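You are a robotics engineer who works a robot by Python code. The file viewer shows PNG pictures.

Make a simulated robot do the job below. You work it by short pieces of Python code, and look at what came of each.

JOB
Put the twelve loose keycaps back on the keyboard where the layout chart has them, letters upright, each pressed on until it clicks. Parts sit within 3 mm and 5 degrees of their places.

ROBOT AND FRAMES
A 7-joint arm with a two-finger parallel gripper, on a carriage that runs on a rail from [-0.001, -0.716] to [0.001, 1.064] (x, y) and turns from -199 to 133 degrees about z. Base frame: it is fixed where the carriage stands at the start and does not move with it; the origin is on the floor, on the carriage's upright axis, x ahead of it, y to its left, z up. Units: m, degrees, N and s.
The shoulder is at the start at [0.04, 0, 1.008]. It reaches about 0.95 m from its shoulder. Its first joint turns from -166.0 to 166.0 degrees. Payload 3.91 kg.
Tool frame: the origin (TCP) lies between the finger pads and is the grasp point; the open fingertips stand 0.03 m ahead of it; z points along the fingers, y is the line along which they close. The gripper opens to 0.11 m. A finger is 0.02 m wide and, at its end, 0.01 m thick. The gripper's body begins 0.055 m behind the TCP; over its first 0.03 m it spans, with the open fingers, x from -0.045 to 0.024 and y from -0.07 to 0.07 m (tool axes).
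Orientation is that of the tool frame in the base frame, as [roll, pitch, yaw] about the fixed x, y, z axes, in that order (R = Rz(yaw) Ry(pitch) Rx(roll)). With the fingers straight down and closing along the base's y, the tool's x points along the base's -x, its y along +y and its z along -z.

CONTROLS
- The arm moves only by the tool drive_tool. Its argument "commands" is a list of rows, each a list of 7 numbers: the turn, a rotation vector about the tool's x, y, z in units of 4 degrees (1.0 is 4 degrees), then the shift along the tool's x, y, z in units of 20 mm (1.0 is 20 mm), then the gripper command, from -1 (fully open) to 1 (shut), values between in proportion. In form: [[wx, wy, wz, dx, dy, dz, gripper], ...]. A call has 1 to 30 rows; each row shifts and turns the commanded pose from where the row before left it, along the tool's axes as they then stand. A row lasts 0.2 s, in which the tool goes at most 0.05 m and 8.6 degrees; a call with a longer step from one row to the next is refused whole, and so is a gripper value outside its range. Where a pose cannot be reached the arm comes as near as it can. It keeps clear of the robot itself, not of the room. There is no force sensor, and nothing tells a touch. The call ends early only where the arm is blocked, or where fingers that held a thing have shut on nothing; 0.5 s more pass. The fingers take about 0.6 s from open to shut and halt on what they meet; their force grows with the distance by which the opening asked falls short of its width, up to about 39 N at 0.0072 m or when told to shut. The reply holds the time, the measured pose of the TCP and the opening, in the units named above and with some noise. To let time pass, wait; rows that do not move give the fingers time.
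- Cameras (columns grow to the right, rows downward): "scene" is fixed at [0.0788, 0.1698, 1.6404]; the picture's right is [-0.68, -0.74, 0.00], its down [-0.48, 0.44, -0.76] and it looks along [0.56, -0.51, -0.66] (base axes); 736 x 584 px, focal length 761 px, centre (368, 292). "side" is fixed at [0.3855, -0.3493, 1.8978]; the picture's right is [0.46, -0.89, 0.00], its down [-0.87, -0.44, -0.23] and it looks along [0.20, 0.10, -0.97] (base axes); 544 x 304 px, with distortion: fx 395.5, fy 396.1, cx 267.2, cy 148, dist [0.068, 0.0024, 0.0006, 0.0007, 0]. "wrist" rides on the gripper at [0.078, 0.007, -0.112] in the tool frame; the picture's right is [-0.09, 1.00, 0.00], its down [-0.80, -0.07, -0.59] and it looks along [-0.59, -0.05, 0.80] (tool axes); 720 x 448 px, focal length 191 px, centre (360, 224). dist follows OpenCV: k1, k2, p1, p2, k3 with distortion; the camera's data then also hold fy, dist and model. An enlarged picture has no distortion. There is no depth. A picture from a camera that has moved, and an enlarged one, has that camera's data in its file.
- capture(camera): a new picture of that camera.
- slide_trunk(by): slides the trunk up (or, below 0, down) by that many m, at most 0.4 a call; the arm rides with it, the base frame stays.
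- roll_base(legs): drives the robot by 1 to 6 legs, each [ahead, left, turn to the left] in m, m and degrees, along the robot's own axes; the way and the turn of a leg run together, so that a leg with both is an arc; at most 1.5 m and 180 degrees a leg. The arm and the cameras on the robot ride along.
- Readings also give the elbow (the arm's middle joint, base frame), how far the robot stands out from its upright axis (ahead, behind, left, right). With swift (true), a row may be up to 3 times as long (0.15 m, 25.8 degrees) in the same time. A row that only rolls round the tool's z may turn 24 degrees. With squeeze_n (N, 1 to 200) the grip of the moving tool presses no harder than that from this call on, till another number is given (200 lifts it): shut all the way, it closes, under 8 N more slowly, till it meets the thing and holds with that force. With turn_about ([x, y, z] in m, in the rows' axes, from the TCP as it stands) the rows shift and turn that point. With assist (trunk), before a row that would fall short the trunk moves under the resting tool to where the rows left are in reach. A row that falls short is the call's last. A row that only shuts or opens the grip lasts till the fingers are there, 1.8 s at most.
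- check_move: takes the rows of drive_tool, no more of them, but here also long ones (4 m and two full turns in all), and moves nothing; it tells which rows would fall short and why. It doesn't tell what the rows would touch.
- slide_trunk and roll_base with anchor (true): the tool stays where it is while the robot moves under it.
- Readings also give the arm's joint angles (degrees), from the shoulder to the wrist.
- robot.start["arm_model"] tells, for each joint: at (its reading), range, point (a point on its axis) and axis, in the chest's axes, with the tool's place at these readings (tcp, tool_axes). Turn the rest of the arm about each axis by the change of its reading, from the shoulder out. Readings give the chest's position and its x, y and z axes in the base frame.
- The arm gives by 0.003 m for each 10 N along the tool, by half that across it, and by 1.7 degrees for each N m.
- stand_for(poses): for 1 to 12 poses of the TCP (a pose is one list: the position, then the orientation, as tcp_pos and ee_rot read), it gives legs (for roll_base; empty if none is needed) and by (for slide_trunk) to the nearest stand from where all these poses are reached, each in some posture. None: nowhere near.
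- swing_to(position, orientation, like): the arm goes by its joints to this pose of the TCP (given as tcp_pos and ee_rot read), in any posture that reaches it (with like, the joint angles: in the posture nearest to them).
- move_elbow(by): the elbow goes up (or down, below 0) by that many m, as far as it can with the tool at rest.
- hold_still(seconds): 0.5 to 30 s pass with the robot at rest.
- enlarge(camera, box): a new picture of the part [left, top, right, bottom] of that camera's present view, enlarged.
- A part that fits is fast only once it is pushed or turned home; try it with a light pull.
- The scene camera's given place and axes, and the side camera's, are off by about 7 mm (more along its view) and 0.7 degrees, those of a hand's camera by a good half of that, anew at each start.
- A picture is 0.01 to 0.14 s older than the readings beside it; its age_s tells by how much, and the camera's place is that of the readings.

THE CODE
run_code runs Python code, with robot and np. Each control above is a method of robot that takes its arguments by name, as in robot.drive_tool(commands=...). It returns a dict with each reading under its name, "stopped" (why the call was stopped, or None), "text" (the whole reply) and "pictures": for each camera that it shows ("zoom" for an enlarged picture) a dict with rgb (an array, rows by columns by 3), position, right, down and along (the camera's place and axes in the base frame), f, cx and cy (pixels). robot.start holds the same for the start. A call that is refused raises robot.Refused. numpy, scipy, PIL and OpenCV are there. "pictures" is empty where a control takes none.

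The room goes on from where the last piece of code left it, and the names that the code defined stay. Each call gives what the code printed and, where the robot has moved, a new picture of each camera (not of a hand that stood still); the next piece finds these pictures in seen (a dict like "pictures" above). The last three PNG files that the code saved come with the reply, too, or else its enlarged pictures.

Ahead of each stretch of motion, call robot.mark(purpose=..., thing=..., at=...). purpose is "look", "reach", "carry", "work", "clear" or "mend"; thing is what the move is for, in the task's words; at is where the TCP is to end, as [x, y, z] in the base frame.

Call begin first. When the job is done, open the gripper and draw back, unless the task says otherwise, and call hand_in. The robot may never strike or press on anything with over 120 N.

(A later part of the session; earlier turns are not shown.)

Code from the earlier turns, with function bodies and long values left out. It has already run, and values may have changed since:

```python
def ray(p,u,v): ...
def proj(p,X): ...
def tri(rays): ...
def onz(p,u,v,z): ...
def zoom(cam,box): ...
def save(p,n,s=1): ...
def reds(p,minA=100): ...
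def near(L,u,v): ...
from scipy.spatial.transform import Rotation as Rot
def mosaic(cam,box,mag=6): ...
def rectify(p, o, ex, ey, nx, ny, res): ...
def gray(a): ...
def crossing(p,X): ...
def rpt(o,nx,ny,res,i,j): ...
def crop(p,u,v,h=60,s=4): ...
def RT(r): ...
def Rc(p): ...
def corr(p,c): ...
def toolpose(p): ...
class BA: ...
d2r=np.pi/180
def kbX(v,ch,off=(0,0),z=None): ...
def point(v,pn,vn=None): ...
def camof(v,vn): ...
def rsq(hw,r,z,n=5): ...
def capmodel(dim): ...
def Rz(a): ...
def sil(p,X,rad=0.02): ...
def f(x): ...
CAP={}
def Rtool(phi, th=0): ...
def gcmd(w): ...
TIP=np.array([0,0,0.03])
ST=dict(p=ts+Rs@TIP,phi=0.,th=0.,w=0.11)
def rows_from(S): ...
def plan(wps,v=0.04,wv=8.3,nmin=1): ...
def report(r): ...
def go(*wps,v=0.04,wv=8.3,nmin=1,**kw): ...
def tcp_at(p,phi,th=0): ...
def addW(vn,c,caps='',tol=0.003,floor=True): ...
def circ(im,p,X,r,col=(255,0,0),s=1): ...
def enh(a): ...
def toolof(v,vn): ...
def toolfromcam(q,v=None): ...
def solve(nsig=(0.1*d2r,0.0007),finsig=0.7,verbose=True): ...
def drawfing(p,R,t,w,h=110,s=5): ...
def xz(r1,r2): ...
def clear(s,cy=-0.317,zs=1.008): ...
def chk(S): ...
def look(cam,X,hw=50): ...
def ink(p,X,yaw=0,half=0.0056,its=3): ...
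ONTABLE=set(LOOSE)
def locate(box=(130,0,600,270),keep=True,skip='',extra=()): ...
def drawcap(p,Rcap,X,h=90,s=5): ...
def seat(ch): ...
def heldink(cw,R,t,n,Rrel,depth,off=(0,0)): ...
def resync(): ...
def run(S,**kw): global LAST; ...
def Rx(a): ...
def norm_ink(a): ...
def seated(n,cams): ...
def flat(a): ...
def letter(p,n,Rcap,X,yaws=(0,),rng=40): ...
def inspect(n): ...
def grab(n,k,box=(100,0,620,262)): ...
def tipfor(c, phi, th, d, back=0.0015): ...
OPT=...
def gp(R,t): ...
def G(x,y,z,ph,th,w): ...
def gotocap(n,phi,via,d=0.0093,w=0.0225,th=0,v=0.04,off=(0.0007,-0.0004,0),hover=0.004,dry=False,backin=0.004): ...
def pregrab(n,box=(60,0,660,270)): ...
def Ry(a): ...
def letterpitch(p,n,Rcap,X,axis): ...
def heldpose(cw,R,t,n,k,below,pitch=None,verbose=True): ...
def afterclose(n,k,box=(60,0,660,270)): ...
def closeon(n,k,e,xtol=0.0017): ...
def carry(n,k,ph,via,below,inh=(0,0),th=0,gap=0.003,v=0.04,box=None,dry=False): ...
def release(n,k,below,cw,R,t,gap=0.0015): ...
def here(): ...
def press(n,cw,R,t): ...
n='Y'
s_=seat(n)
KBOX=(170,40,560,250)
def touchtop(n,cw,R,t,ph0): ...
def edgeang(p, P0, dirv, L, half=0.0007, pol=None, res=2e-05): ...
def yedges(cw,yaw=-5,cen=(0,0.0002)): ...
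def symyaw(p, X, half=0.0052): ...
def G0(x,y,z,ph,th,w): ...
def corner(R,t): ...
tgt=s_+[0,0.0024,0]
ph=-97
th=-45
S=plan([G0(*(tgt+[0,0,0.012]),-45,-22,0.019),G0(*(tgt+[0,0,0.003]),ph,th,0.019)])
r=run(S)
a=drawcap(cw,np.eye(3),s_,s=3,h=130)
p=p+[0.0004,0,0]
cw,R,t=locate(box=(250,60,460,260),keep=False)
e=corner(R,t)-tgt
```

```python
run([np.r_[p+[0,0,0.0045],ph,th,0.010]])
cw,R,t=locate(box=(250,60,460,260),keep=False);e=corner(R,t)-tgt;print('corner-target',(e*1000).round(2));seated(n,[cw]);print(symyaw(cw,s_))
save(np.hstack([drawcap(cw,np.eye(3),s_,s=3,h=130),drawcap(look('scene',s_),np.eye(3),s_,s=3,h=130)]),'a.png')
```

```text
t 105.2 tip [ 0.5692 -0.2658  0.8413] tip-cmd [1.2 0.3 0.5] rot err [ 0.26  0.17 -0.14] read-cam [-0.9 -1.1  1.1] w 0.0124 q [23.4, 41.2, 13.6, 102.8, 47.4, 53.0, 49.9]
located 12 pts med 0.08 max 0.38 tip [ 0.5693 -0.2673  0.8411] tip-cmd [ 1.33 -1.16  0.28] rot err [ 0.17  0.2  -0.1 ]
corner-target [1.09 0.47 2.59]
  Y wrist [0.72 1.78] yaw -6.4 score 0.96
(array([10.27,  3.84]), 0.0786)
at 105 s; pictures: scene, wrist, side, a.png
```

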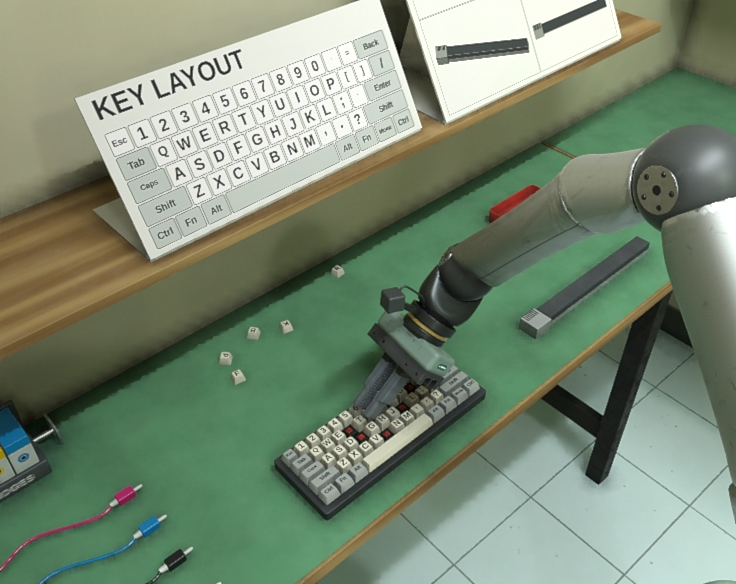

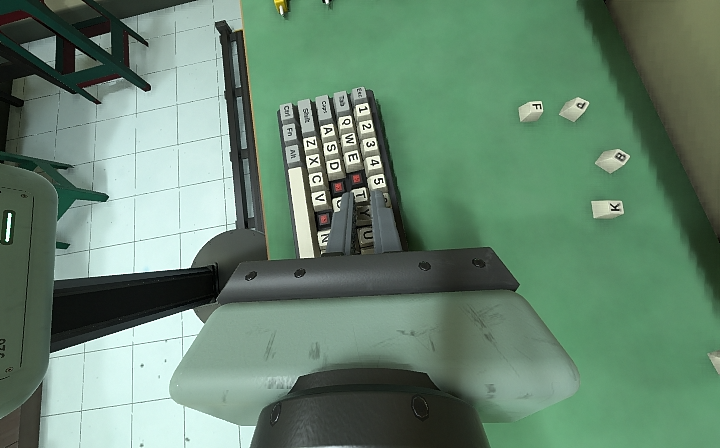

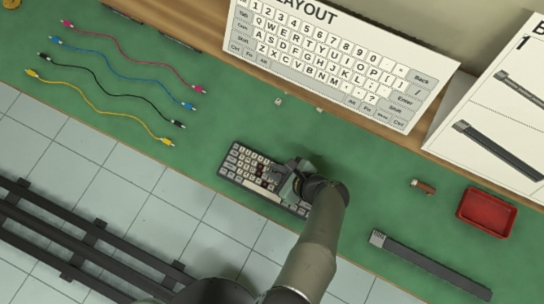

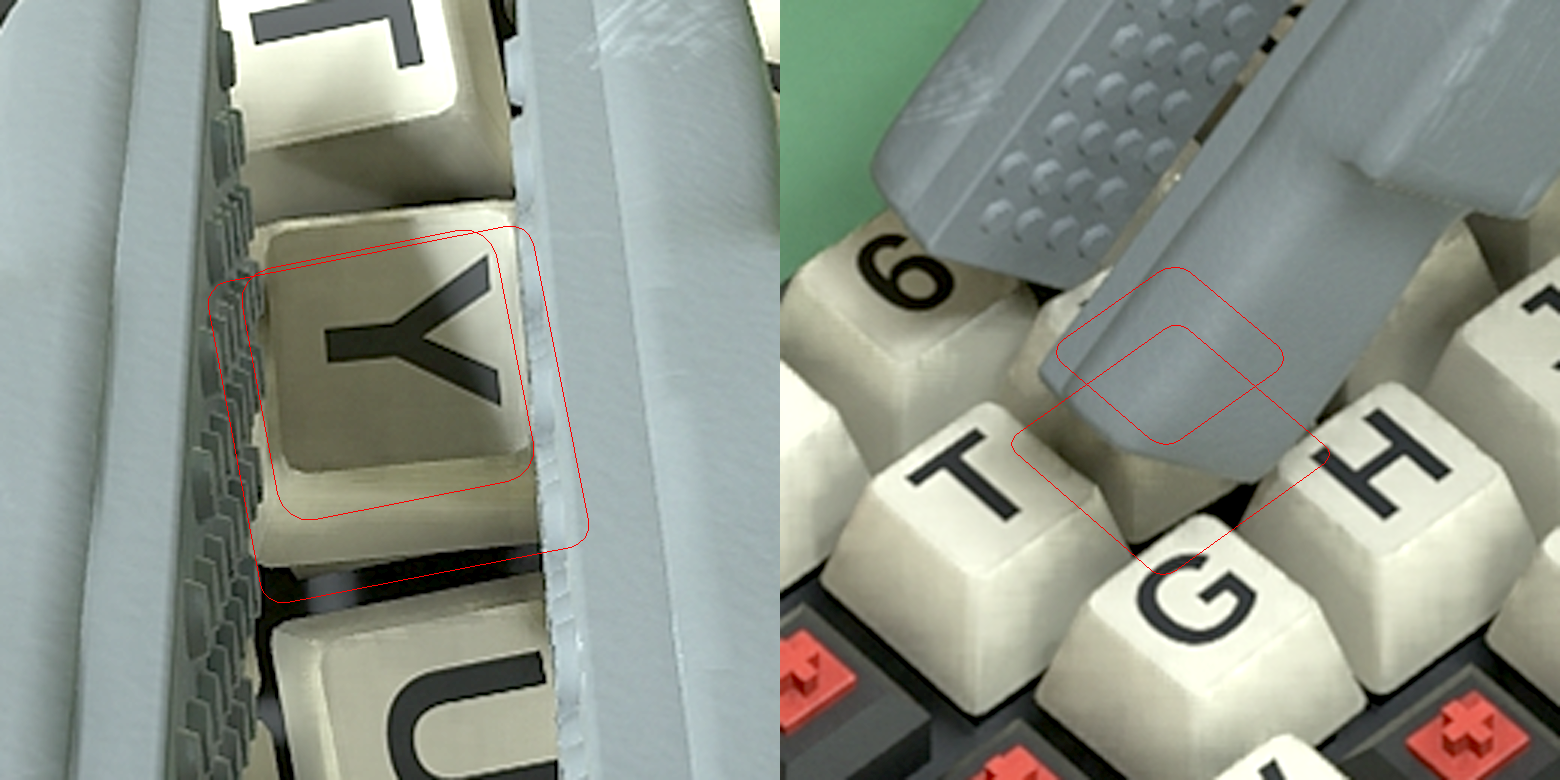

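```python
off=(t+R@TIP)-ST['p'];ph2=ph+5.9
tg2=s_+[0.00013,0.00205,0]-off
robot.mark(purpose='mend',thing='keycap Y',at=tcp_at(tipfor(tg2,ph2,th,0,0),ph2,th))
run([G0(*(tg2+[0.0003,0.0003,0.007]),ph+2,th,0.010),G0(*(tg2+[0,0,0.011]),ph2,th,0.010),G0(*(tg2+[0,0,0.011]),ph2,th,0.010),G0(*(tg2+[0,0,0.006]),ph2,th,0.010),G0(*(tg2+[0,0,0.003]),ph2,th,0.010)])
cw,R,t=locate(box=(250,60,460,260),keep=False);e=corner(R,t)-s_;print('corner-seat',(e*1000).round(2))
X,y,sc=letter(cw,n,np.eye(3),s_+[0,0,e[2]+0.0013]);print((X-s_)*1000,y,sc,symyaw(cw,X),letterpitch(cw,n,np.eye(3),X,np.array([1.,0,0])))
save(np.hstack([drawcap(cw,np.eye(3),X,s=3,h=130),drawcap(look('scene',s_),np.eye(3),X,s=3,h=130)]),'a.png')
```

```text
t 106.5 tip [ 0.5661 -0.2661  0.8426] tip-cmd [-0.2  0.8  1.3] rot err [ 0.33  0.13 -0.42] read-cam [ 0.8 -0.9  0.1] w 0.0124 q [22.7, 42.6, 13.1, 99.6, 43.5, 57.2, 49.1]
located 12 pts med 0.08 max 0.19 tip [ 0.567  -0.2681  0.8414] tip-cmd [ 0.75 -1.22  0.2 ] rot err [ 0.19  0.14 -0.34]
corner-seat [-0.51  2.02  2.89]
[-0.6779  0.0771  4.1915] -0.6484582363045774 0.97160834 (array([-0.21, -0.91]), 0.0014) (np.float64(16.508064299821854), np.float64(-0.7167311769444495), np.float32(0.97377044))
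at 107 s; pictures: scene, wrist, side, a.png
```

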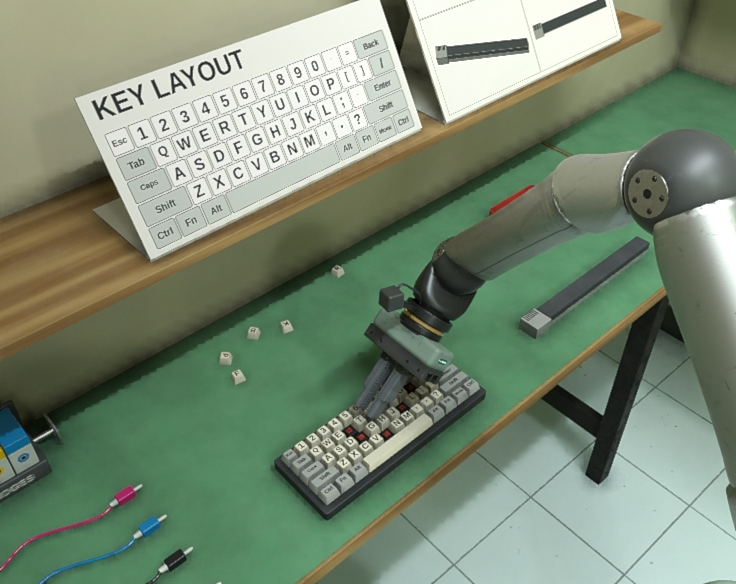

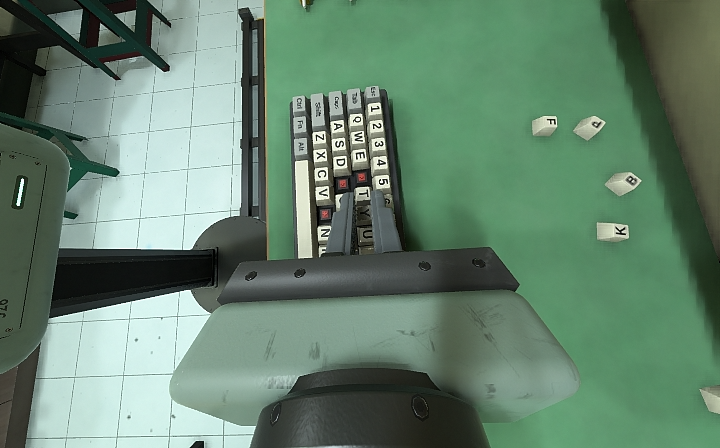

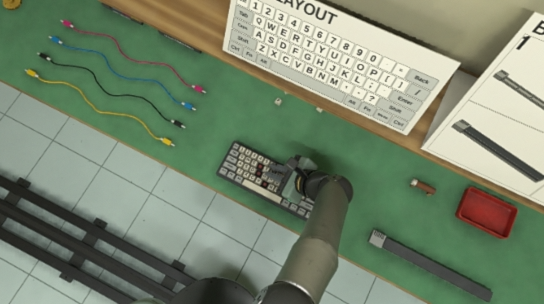

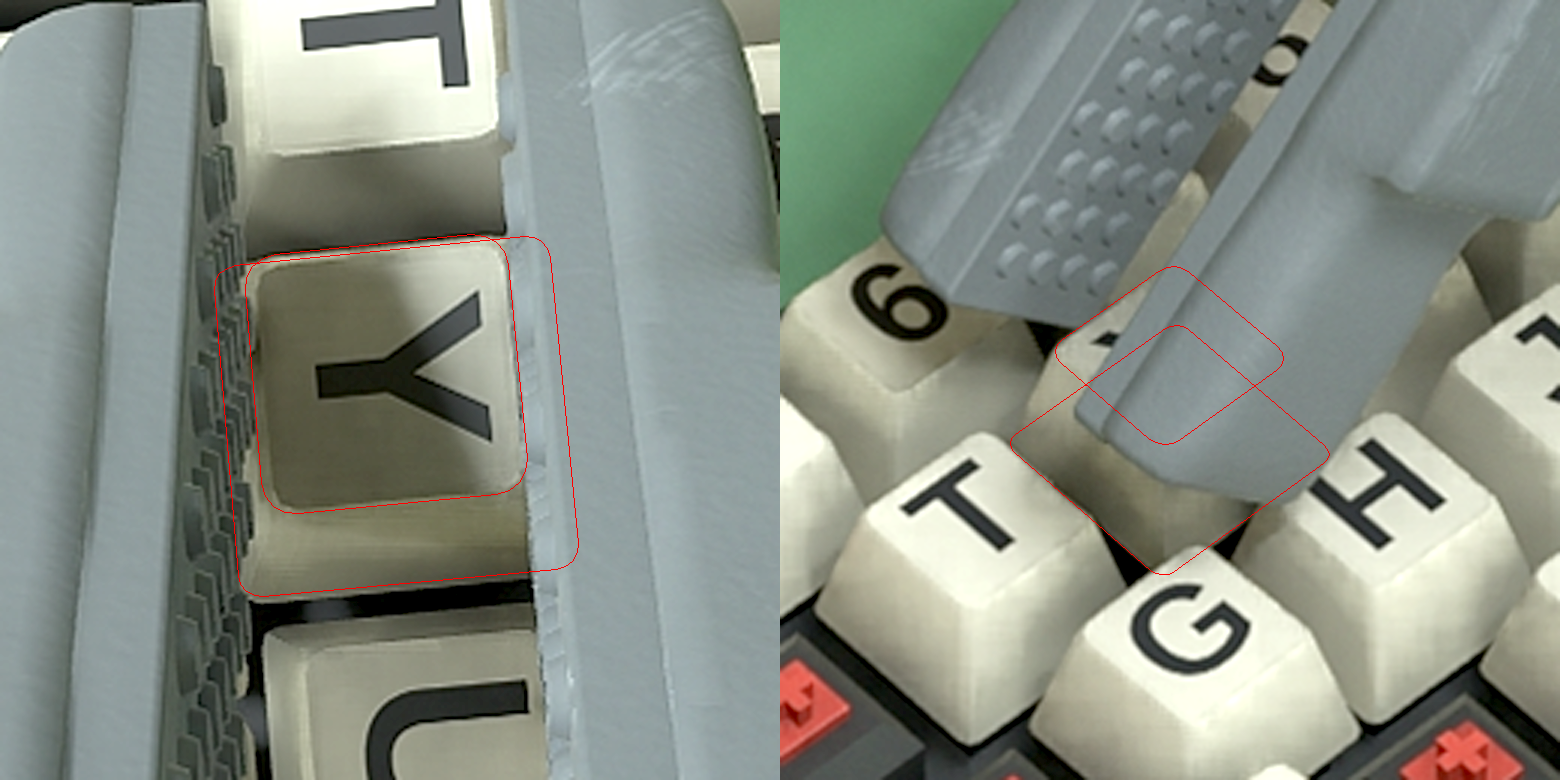

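```python
p=ST['p']+[0.0006,0,-0.0033]
run([np.r_[p+[0,0,0.0015],ph2,th,0.010],np.r_[p,ph2,th,0.010]])
cw,R,t=locate(box=(250,60,460,260),keep=False);e=corner(R,t)-s_;print('corner-seat',(e*1000).round(2))
X,y,sc=letter(cw,n,np.eye(3),s_+[0,0,e[2]+0.0013]);print((X-s_)*1000,y,sc,symyaw(cw,X))
run([np.r_[p,ph2,th,0.019]])
cw,R,t=inspect(n);print(symyaw(cw,s_))
```

```text
t 107.3 tip [ 0.5668 -0.2659  0.8389] tip-cmd [-0.   1.   0.9] rot err [ 0.2   0.04 -0.33] read-cam [-0.1 -2.5  1.3] w 0.0124 q [22.7, 43.0, 13.2, 99.6, 43.6, 57.0, 48.9]
located 12 pts med 0.12 max 0.28 tip [ 0.5671 -0.2681  0.8383] tip-cmd [ 0.27 -1.18  0.4 ] rot err [ 0.15  0.09 -0.34]
corner-seat [-0.38  2.05 -0.2 ]
[-0.5512  0.1156  1.0988] -0.6432512052124366 0.97191215 (array([-0.19, -0.91]), 0.0014)
t 107.8 tip [ 0.5669 -0.2658  0.8389] tip-cmd [-0.   1.1  0.9] rot err [0.22 0.03 0.18] read-cam [-0.1 -2.6  1.4] w 0.0198 q [22.6, 43.1, 13.1, 99.3, 43.3, 57.4, 48.8]
located 11 pts med 0.08 max 0.19 tip [ 0.5672 -0.268   0.8384] tip-cmd [ 0.32 -1.08  0.46] rot err [0.17 0.09 0.17]
  Y wrist [-0.47  0.29] yaw -0.2 score 0.97
  Y scene [ 0.31 -0.54] yaw -1.6 score 0.63
(array([0.2 , 2.04]), 0.0039)
at 108 s; pictures: scene, wrist, side, a.png
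```

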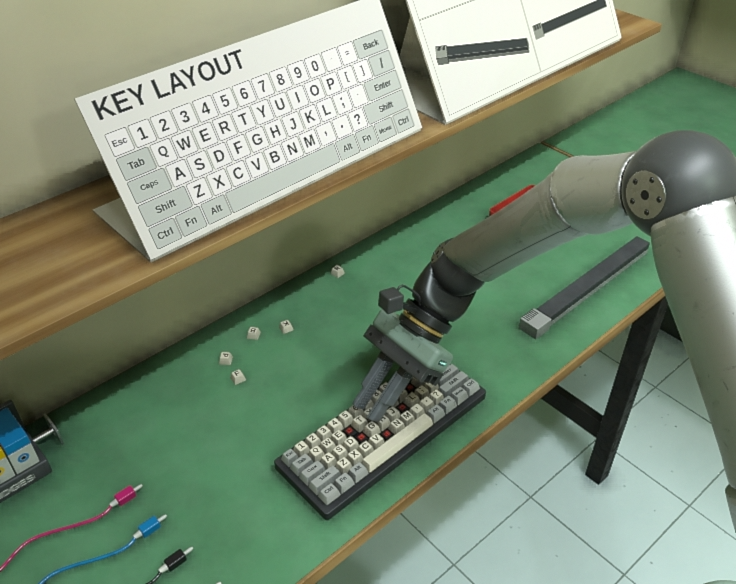

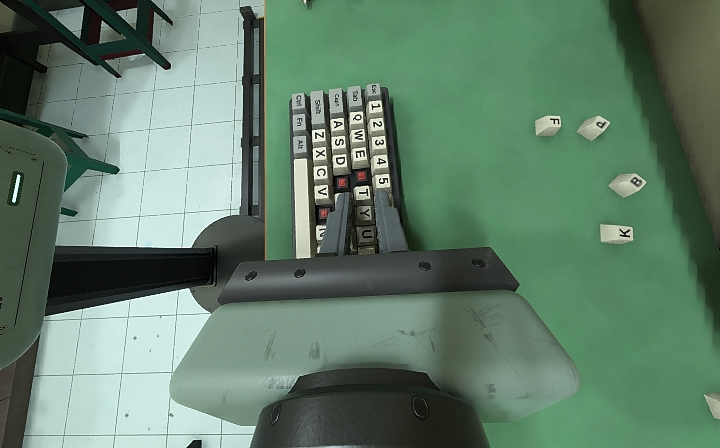

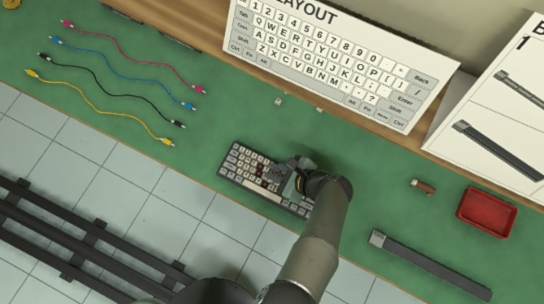

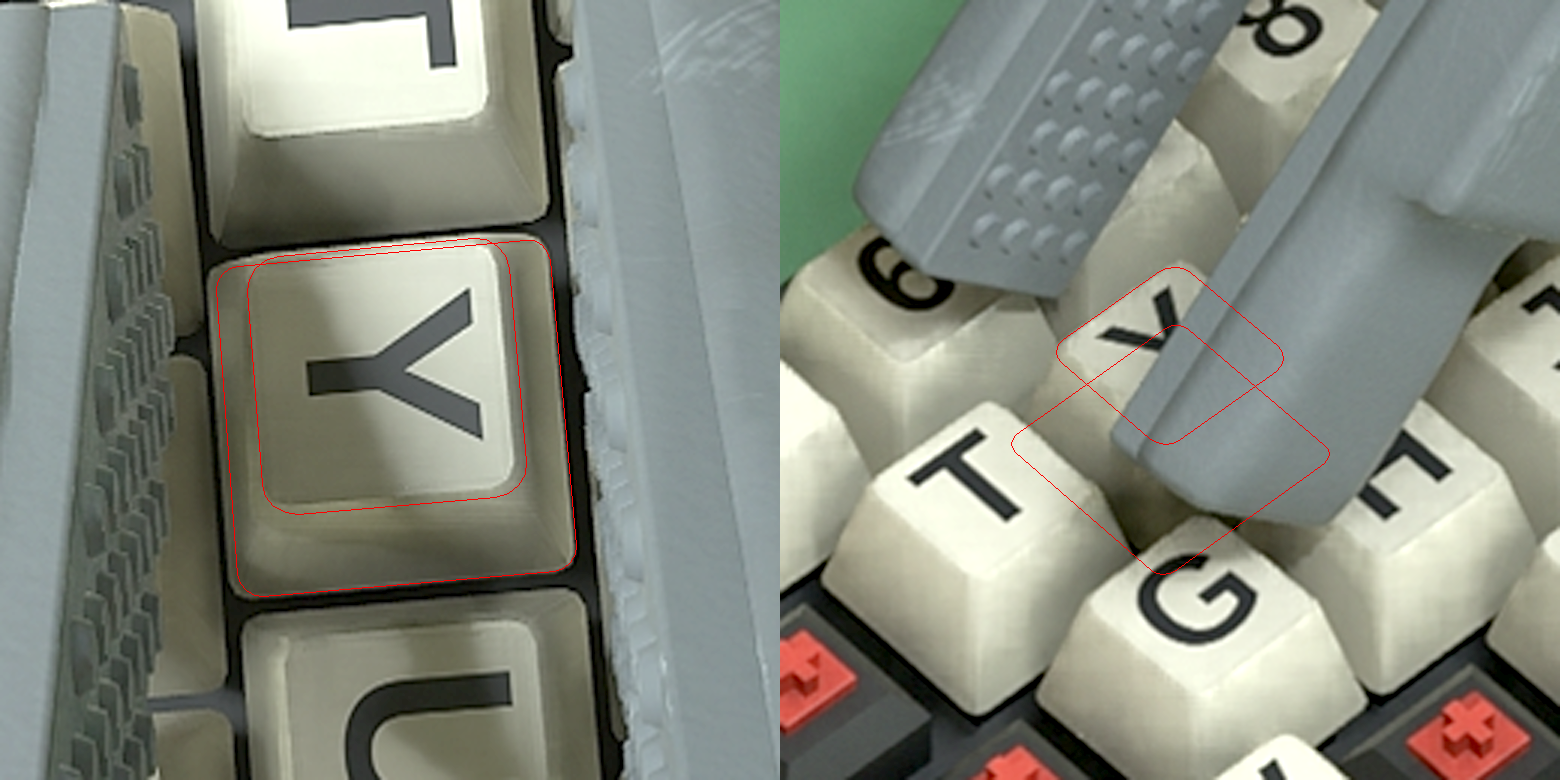

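```python
KBOX=(215,40,520,262)
press('Y',cw,R,t)
BACK=0.0
def tipfor(c,phi,th,d,back=0.0):
    if th==0: return c-[0,0,d]
    R=Rtool(phi,th);sg=np.sign(th)
    return c-[0,0,d]-sg*0.01*R[:,0]-Rz(phi)@np.array([sg*back,0,0])
n='F';c=CAP[n];h=OPT[n][0];th=28;p=ST['p']
r=gotocap(n,h,[[p[0],p[1],0.838,ST['phi'],0,0],[p[0]+0.03,p[1]+0.012,0.850,-75,6,0.020],G(c[0]-0.05,c[1]-0.012,0.832,h-4,th,0.020)],th=th,off=(0.0,-0.0005,0),d=0.0018,w=0.020,backin=0.008)
e=pregrab(n)
```

```text
t 110.1 tip [ 0.5668 -0.2771  0.8326] tip-cmd [-0.2 -1.   6.7] rot err [-0.11  0.01 -0.12] read-cam [-0.  -1.2  0.5] w 0.0 q [-12.2, 35.6, -10.9, 100.4, 8.8, 45.0, 88.6]
located 9 pts med 0.14 max 0.21 tip [ 0.5674 -0.277   0.8318] tip-cmd [ 0.36 -0.85  5.85] rot err [-0.09  0.01 -0.17]
PRESSED Y tip-seat [0.04 0.23 0.39]
{'n': 16, 'reach': np.float64(0.641), 'shelf': np.float64(0.035), 'wall': np.float64(0.1006)} every row is in reach
t 113.8 tip [ 0.7736 -0.1962  0.809 ] tip-cmd [-1.9 -0.6 -2.9] rot err [ 0.21  0.26 -0.04] read-cam [0.9 0.4 3.5] w 0.0203 q [-11.9, 53.7, 0.6, 72.7, -21.6, 29.2, 38.7]
located 5 pts med 0.15 max 0.3 tip [ 0.7732 -0.1958  0.8105] tip-cmd [-2.38 -0.15 -1.41] rot err [ 0.24  0.2  -0.11]
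cap-grip [2.42 0.01 3.17]
  Y scene [-0.23  0.02] yaw -0.2 score 0.99
at 114 s; pictures: scene, wrist, side, a.png
```

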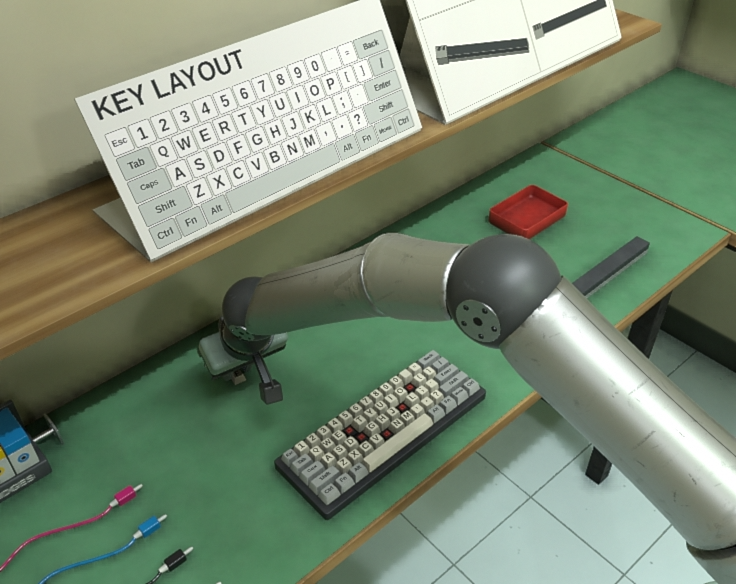

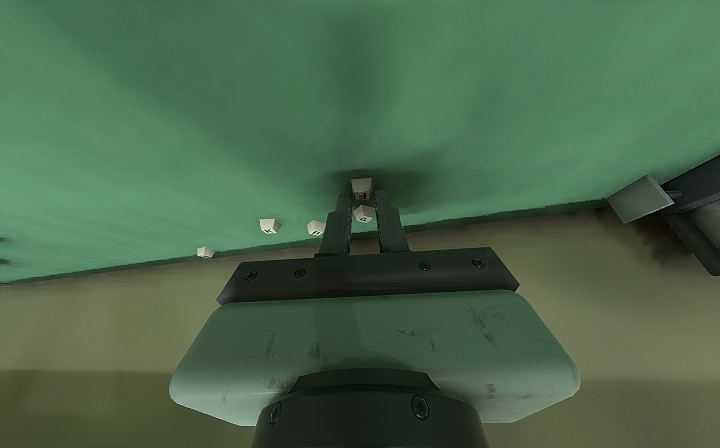

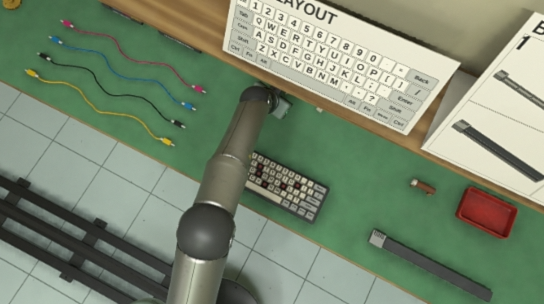

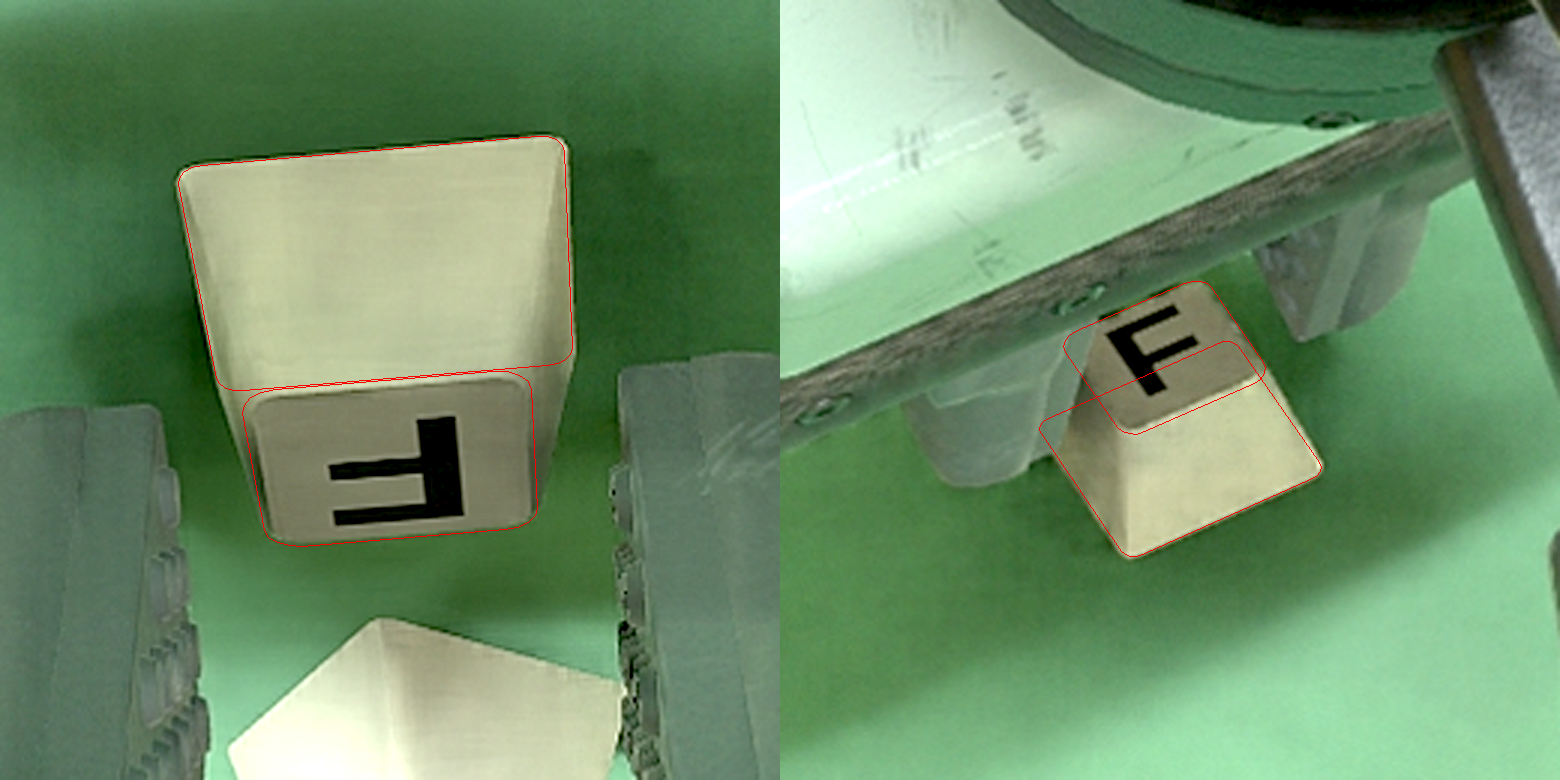

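```python
def pinchpose(cw,R,t,n,k,dep,x0=0,verbose=True):
    F=R@Rtool(0,ST['th']).T;g=gp(R,t);Rcap=F@Rz(k)
    X,y,sc=letter(cw,n,Rcap,g+F@np.array([x0,0,dep]),yaws=(-6,0,6))
    e=F.T@(X-g);pit=letterpitch(cw,n,Rcap@Rz(y),X,F[:,1])
    if verbose: print('pinched: top centre in hand',(e*1000).round(2),'yaw',round(y,2),'score',round(float(sc),2),'pitch',round(pit[0],1))
    return Rcap@Rz(y),X,y,sc,e
def show(cw,Rcap,X,name='b.png'): save(np.hstack([drawcap(cw,Rcap,X,s=4,h=100),drawcap(look('scene',X),Rcap,X,s=4,h=100)]),name)
FB=(150,150,480,262)
cw,R,t=locate(box=FB,keep=False);_,_,y0,_,_=pinchpose(cw,R,t,n,0,e[2],e[0])
ONTABLE.discard(n);W=0.0115
run([np.r_[ST['p'],h,th,W]])
cw,R,t=locate(box=FB,keep=False);e=Rz(h).T@(c-gp(R,t));print('cap-grip',(e*1000).round(2));dep=e[2]
Rcap,X,y,sc,inh=pinchpose(cw,R,t,n,0,dep,e[0]);show(cw,Rcap,X,'a.png')
if 0.012<LAST['gripper_width']<0.0155 and sc>0.9:
    robot.mark(purpose='carry',thing='keycap F',at=tcp_at(tipfor(seat(n),0,th,-0.0014),0,th))
    run([np.r_[ST['p']+[-0.003,0,0.005],h,th,W]])
    cw,R,t=locate(box=FB,keep=False);Rcap,X,y,sc,inh=pinchpose(cw,R,t,n,0,dep,e[0]);show(cw,Rcap,X)
```

```text
located 5 pts med 0.19 max 0.35 tip [ 0.7732 -0.1958  0.8105] tip-cmd [-2.33 -0.15 -1.43] rot err [ 0.24  0.19 -0.12]
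pinched: top centre in hand [2.44 0.02 3.17] yaw 0.27 score 0.98 pitch -0.7
t 114.5 tip [ 0.7736 -0.1962  0.8089] tip-cmd [-2.  -0.6 -3. ] rot err [ 0.21  0.27 -0.04] read-cam [0.9 0.3 3.5] w 0.0136 q [-11.9, 53.7, 0.6, 72.7, -21.6, 29.2, 38.7]
located 4 pts med 0.06 max 0.08 tip [ 0.7733 -0.196   0.8102] tip-cmd [-2.26 -0.38 -1.68] rot err [ 0.25  0.21 -0.12]
cap-grip [2.27 0.22 3.44]
pinched: top centre in hand [2.96 0.09 3.44] yaw 1.27 score 0.97 pitch -0.9
t 115.1 tip [ 0.7704 -0.1971  0.8157] tip-cmd [-2.1 -1.5 -1.2] rot err [ 0.22  0.2  -0.13] read-cam [0.5 1.2 0.8] w 0.0136 q [-11.9, 52.8, 0.6, 73.4, -21.6, 29.4, 38.7]
located 4 pts med 0.03 max 0.07 tip [ 0.7708 -0.1961  0.8161] tip-cmd [-1.77 -0.47 -0.85] rot err [ 0.27  0.18 -0.11]
pinched: top centre in hand [2.95 0.09 3.44] yaw 1.26 score 0.98 pitch -0.9
at 115 s; pictures: scene, wrist, side, a.png, b.png
```

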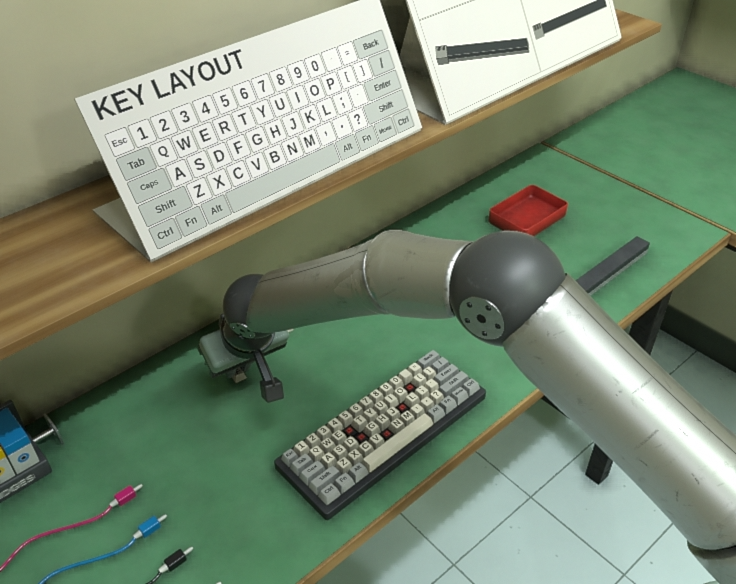

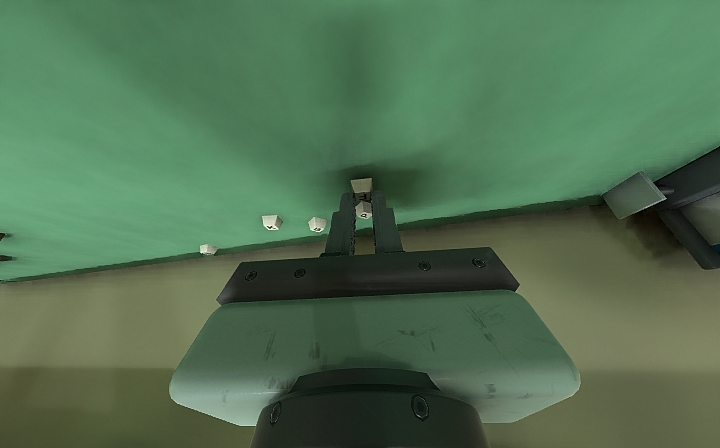

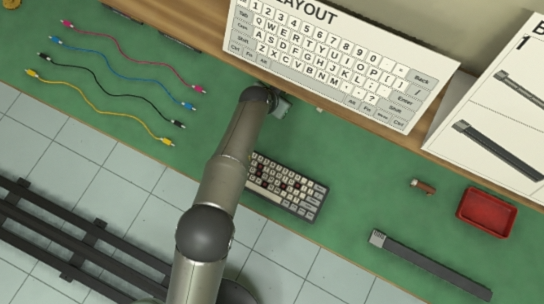

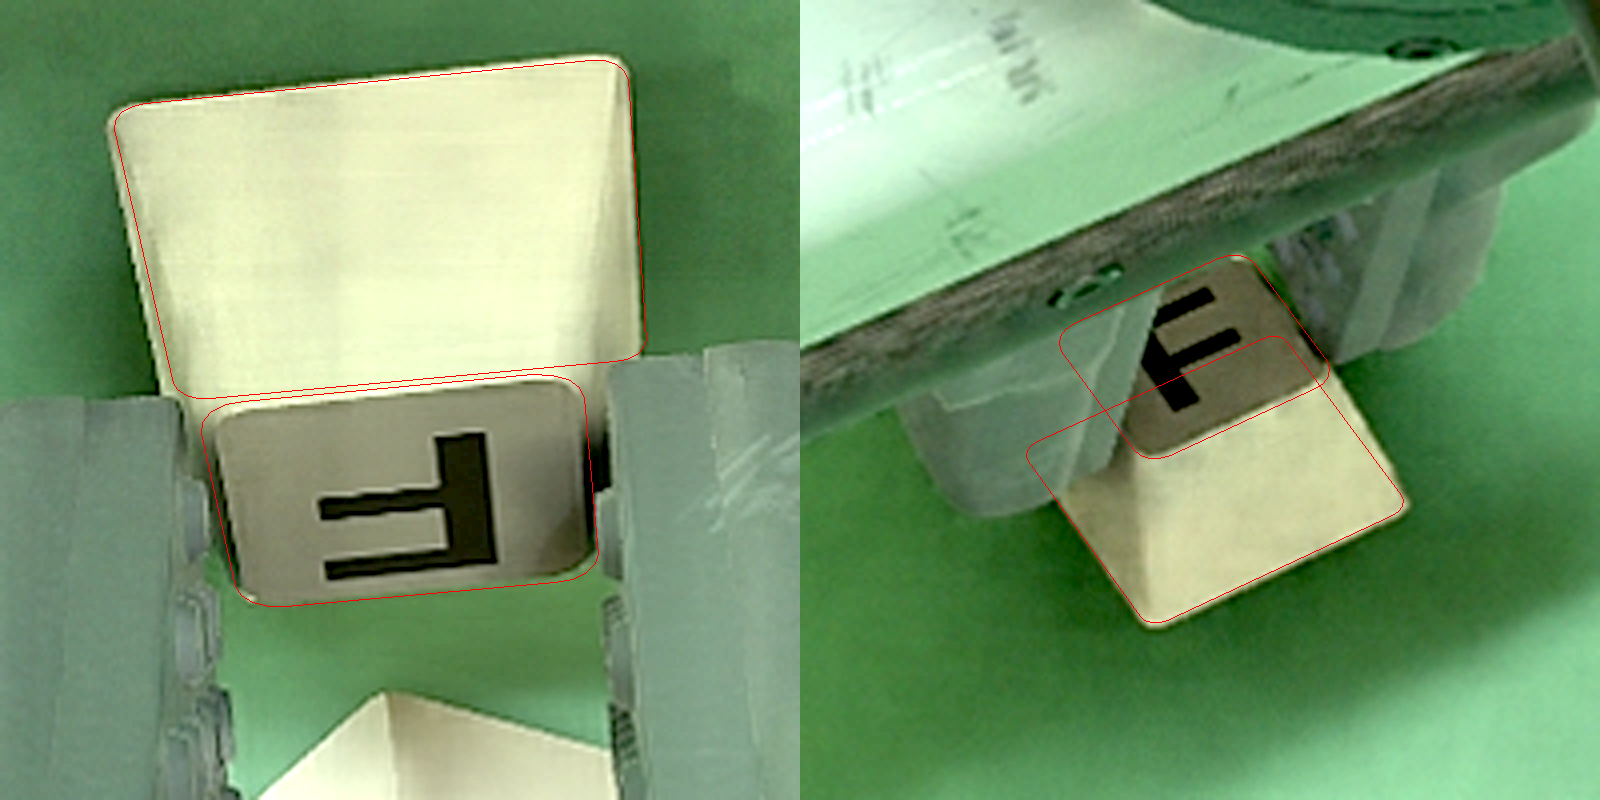

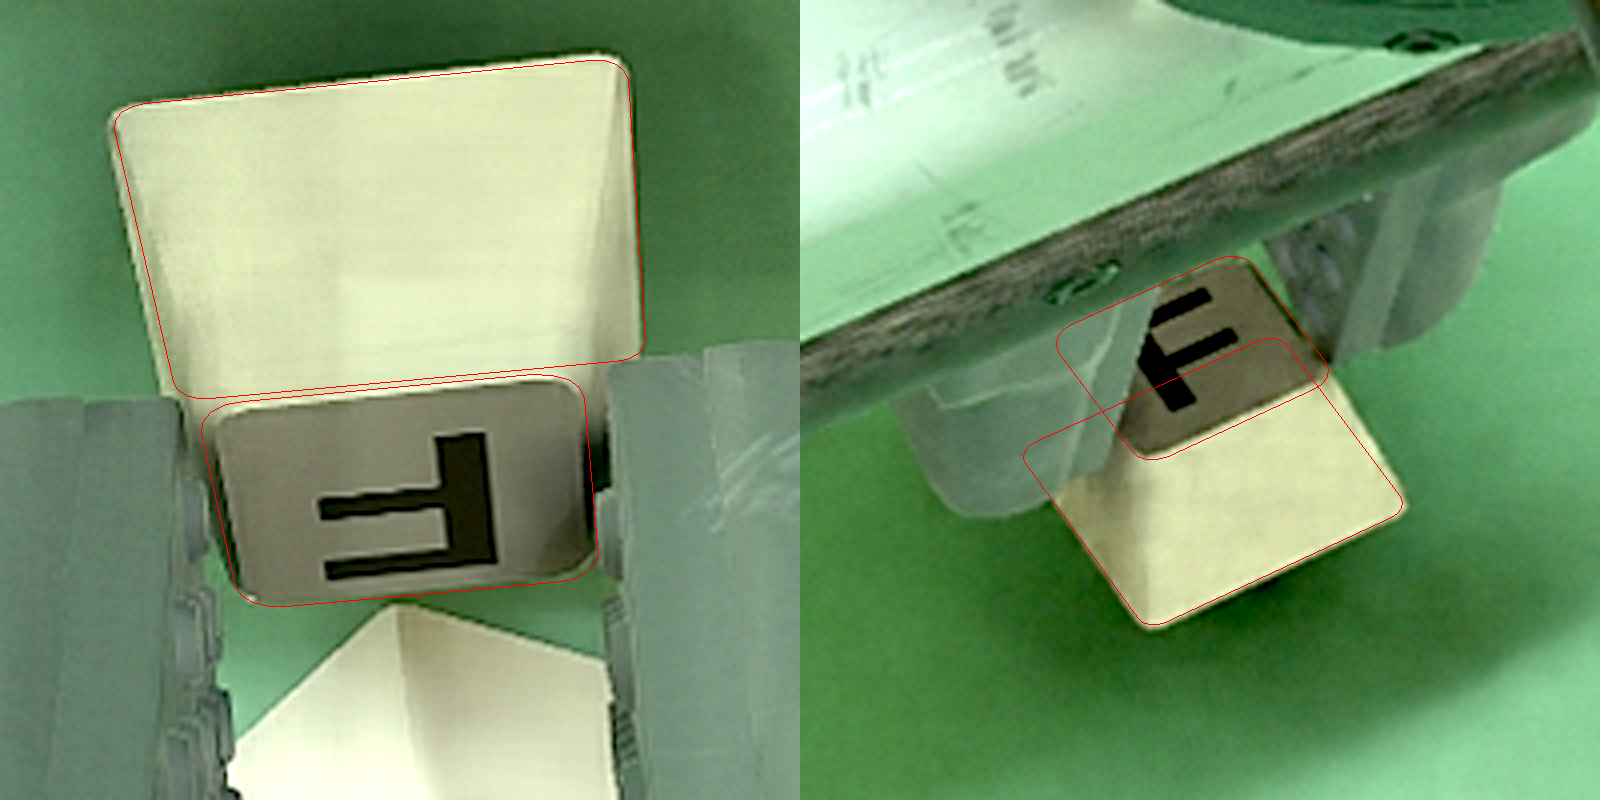

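```python
def carry2(n,k,ph,via,dep,inh,th,box=None,v=0.04,off=(0,-0.0005,0)):
    s_=seat(n);q=s_-Rz(ph)@np.r_[inh[:2],0]-np.array(off)
    S=plan(via+[G(*(q+[0,0,0.0125]),ph,th,W),G(*(q+[0,0,0.004]),ph,th,W)],v=v);kk=chk(S);print(kk,robot.check_move(commands=rows_from(S[1::2] if len(S)>30 else S))['text']);assert kk['shelf']>0.009 and kk['wall']>0.01
    robot.mark(purpose='carry',thing='keycap '+n,at=tcp_at(tipfor(q+[0,0,0.0014],ph,th,0),ph,th))
    r=run(S)
    cw,R,t=locate(box=box or KBOX);Rcap,X,y,sc,e=pinchpose(cw,R,t,n,k,dep,inh[0]);print('top-seat',(X-s_)*1000,'world yaw',Rot.from_matrix(Rcap).as_rotvec(degrees=True).round(2))
    show(cw,Rcap,X)
    return cw,R,t
def release2(n,k,dep,inh,cw,R,t,gap=0.0014):
    s_=seat(n);Rcap,X,y,sc,e=pinchpose(cw,R,t,n,k,dep,inh[0],verbose=False);e=X-s_;tip=gp(R,t)
    p=ST['p']+[-e[0],-e[1],s_[2]+gap-tip[2]];print('corr',((p-ST['p'])*1000).round(2))
    assert sc>0.85 and np.linalg.norm(e[:2])<0.0035
    run([np.r_[p+[0,0,0.0008],ST['phi'],ST['th'],ST['w']],np.r_[p,ST['phi'],ST['th'],ST['w']],np.r_[p,ST['phi'],ST['th'],0.0195]])
    return inspect(n)
dep=0.0038;inh=np.array([0.0024,0.0001]);p=here();s_=seat(n);KBOX=(170,20,560,240)
cw,R,t=carry2(n,0,-1,[G(p[0]-0.02,p[1]-0.003,0.826,h+1,th,W),G(0.67,p[1]-0.02,0.847,h+4,th,W),G(s_[0]+0.025,s_[1]+0.006,0.850,-1.5,th,W)],dep,inh,th)
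```

```text
{'n': 9, 'reach': np.float64(0.629), 'shelf': np.float64(0.0328), 'wall': np.float64(0.1137)} every row is in reach
t 117.4 tip [ 0.5533 -0.246   0.841 ] tip-cmd [-1.5 -2.3  0.8] rot err [-0.06  0.24 -0.22] read-cam [0.2 0.1 2. ] w 0.0136 q [-16.7, 24.7, -7.6, 124.1, -29.1, 4.8, 40.4]
located 22 pts med 0.09 max 0.35 tip [ 0.5544 -0.2454  0.8408] tip-cmd [-0.43 -1.67  0.62] rot err [-0.03  0.25 -0.18]
pinched: top centre in hand [2.39 0.1  3.8 ] yaw 1.29 score 0.98 pitch -0.7
top-seat [-0.438  -1.1491  8.4491] world yaw [-0.03  0.25  0.11]
at 117 s; pictures: scene, wrist, side, b.png
```

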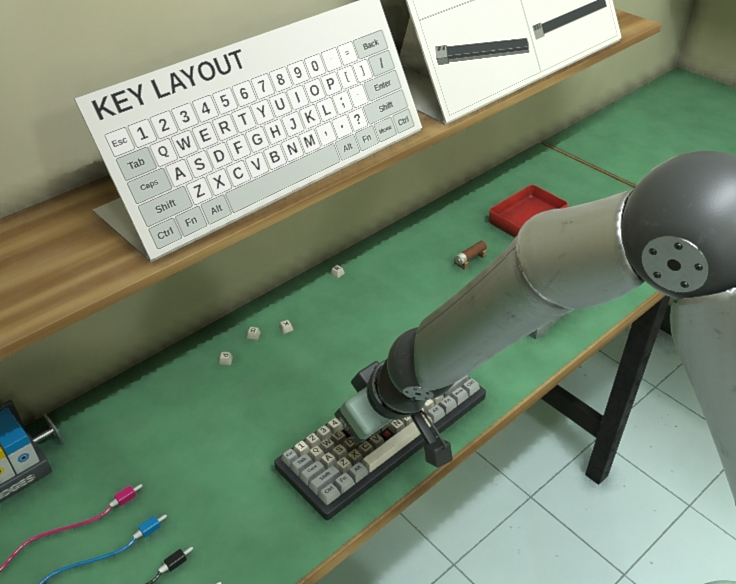

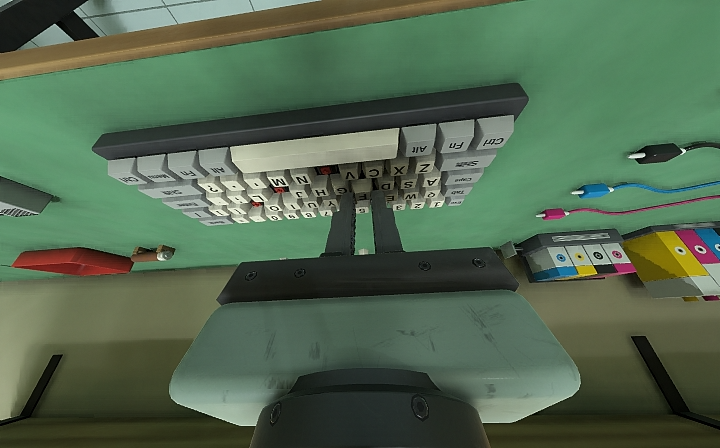

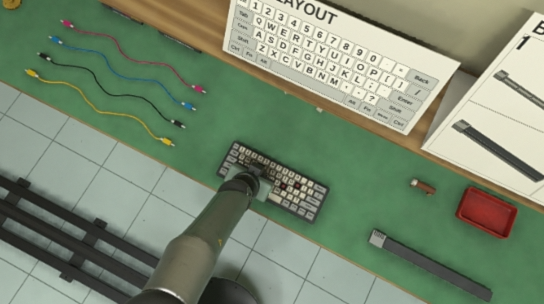

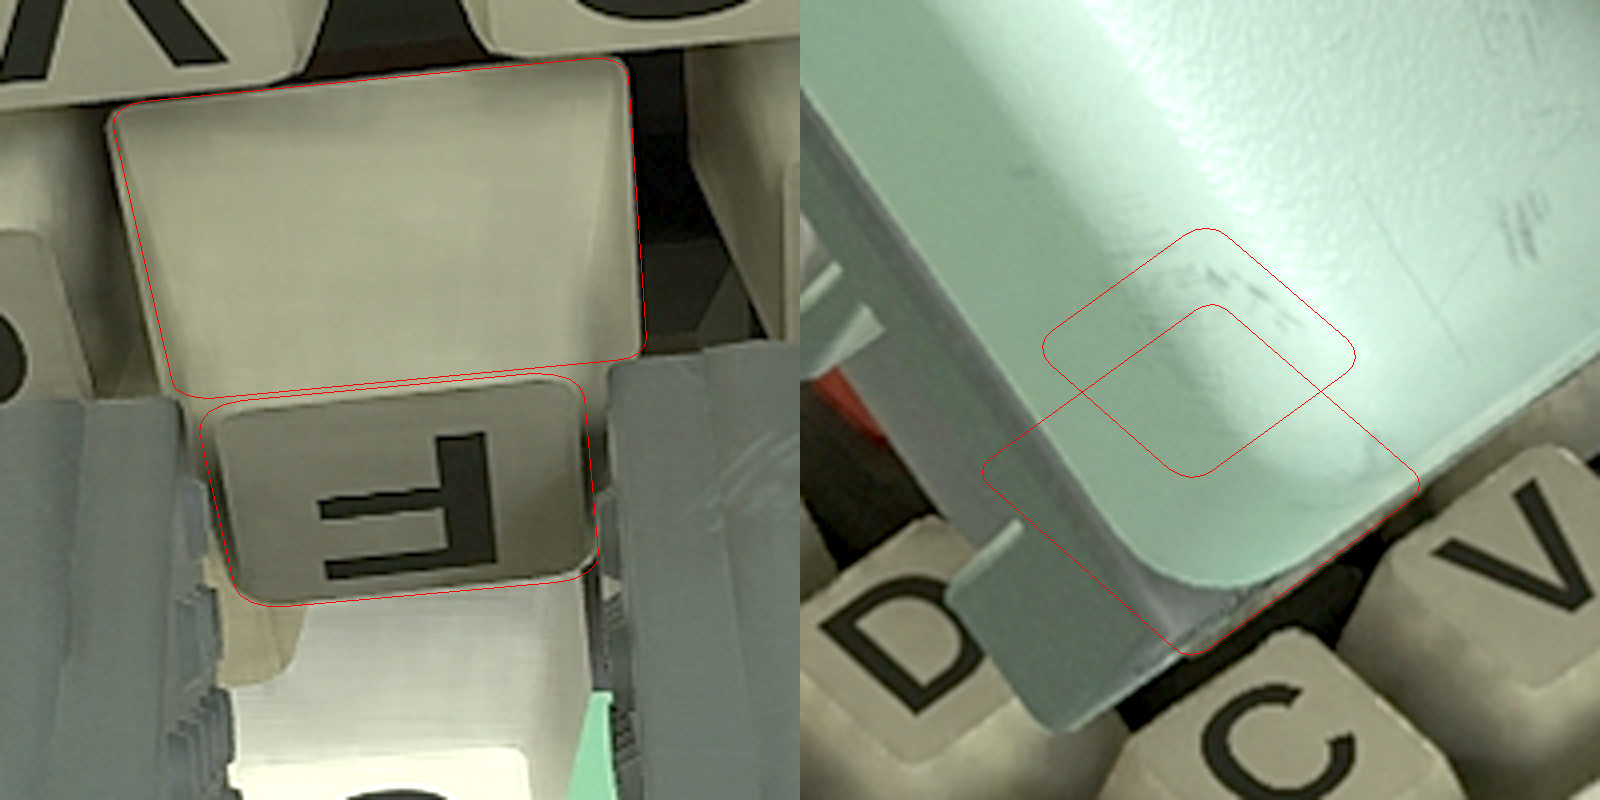

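```python
cw,R,t=release2(n,0,dep,inh,cw,R,t)
```

```text
corr [ 0.44  1.15 -3.26]
t 118.2 tip [ 0.5544 -0.2443  0.8378] tip-cmd [-0.8 -1.8  0.9] rot err [ 0.33  0.03 -0.25] read-cam [ 1.   0.6 -0.7] w 0.0192 q [-17.5, 25.3, -8.5, 124.2, -29.1, 3.7, 40.8]
located 20 pts med 0.1 max 0.37 tip [ 0.5551 -0.2438  0.8365] tip-cmd [-0.17 -1.25 -0.39] rot err [ 0.3   0.02 -0.21]
  F wrist [ 1.48 -0.1 ] yaw -0.7 score 0.97
  F scene [ 1.45 -2.43] yaw -13.2 score 0.12
at 118 s; pictures: scene, wrist, side, a.png
```

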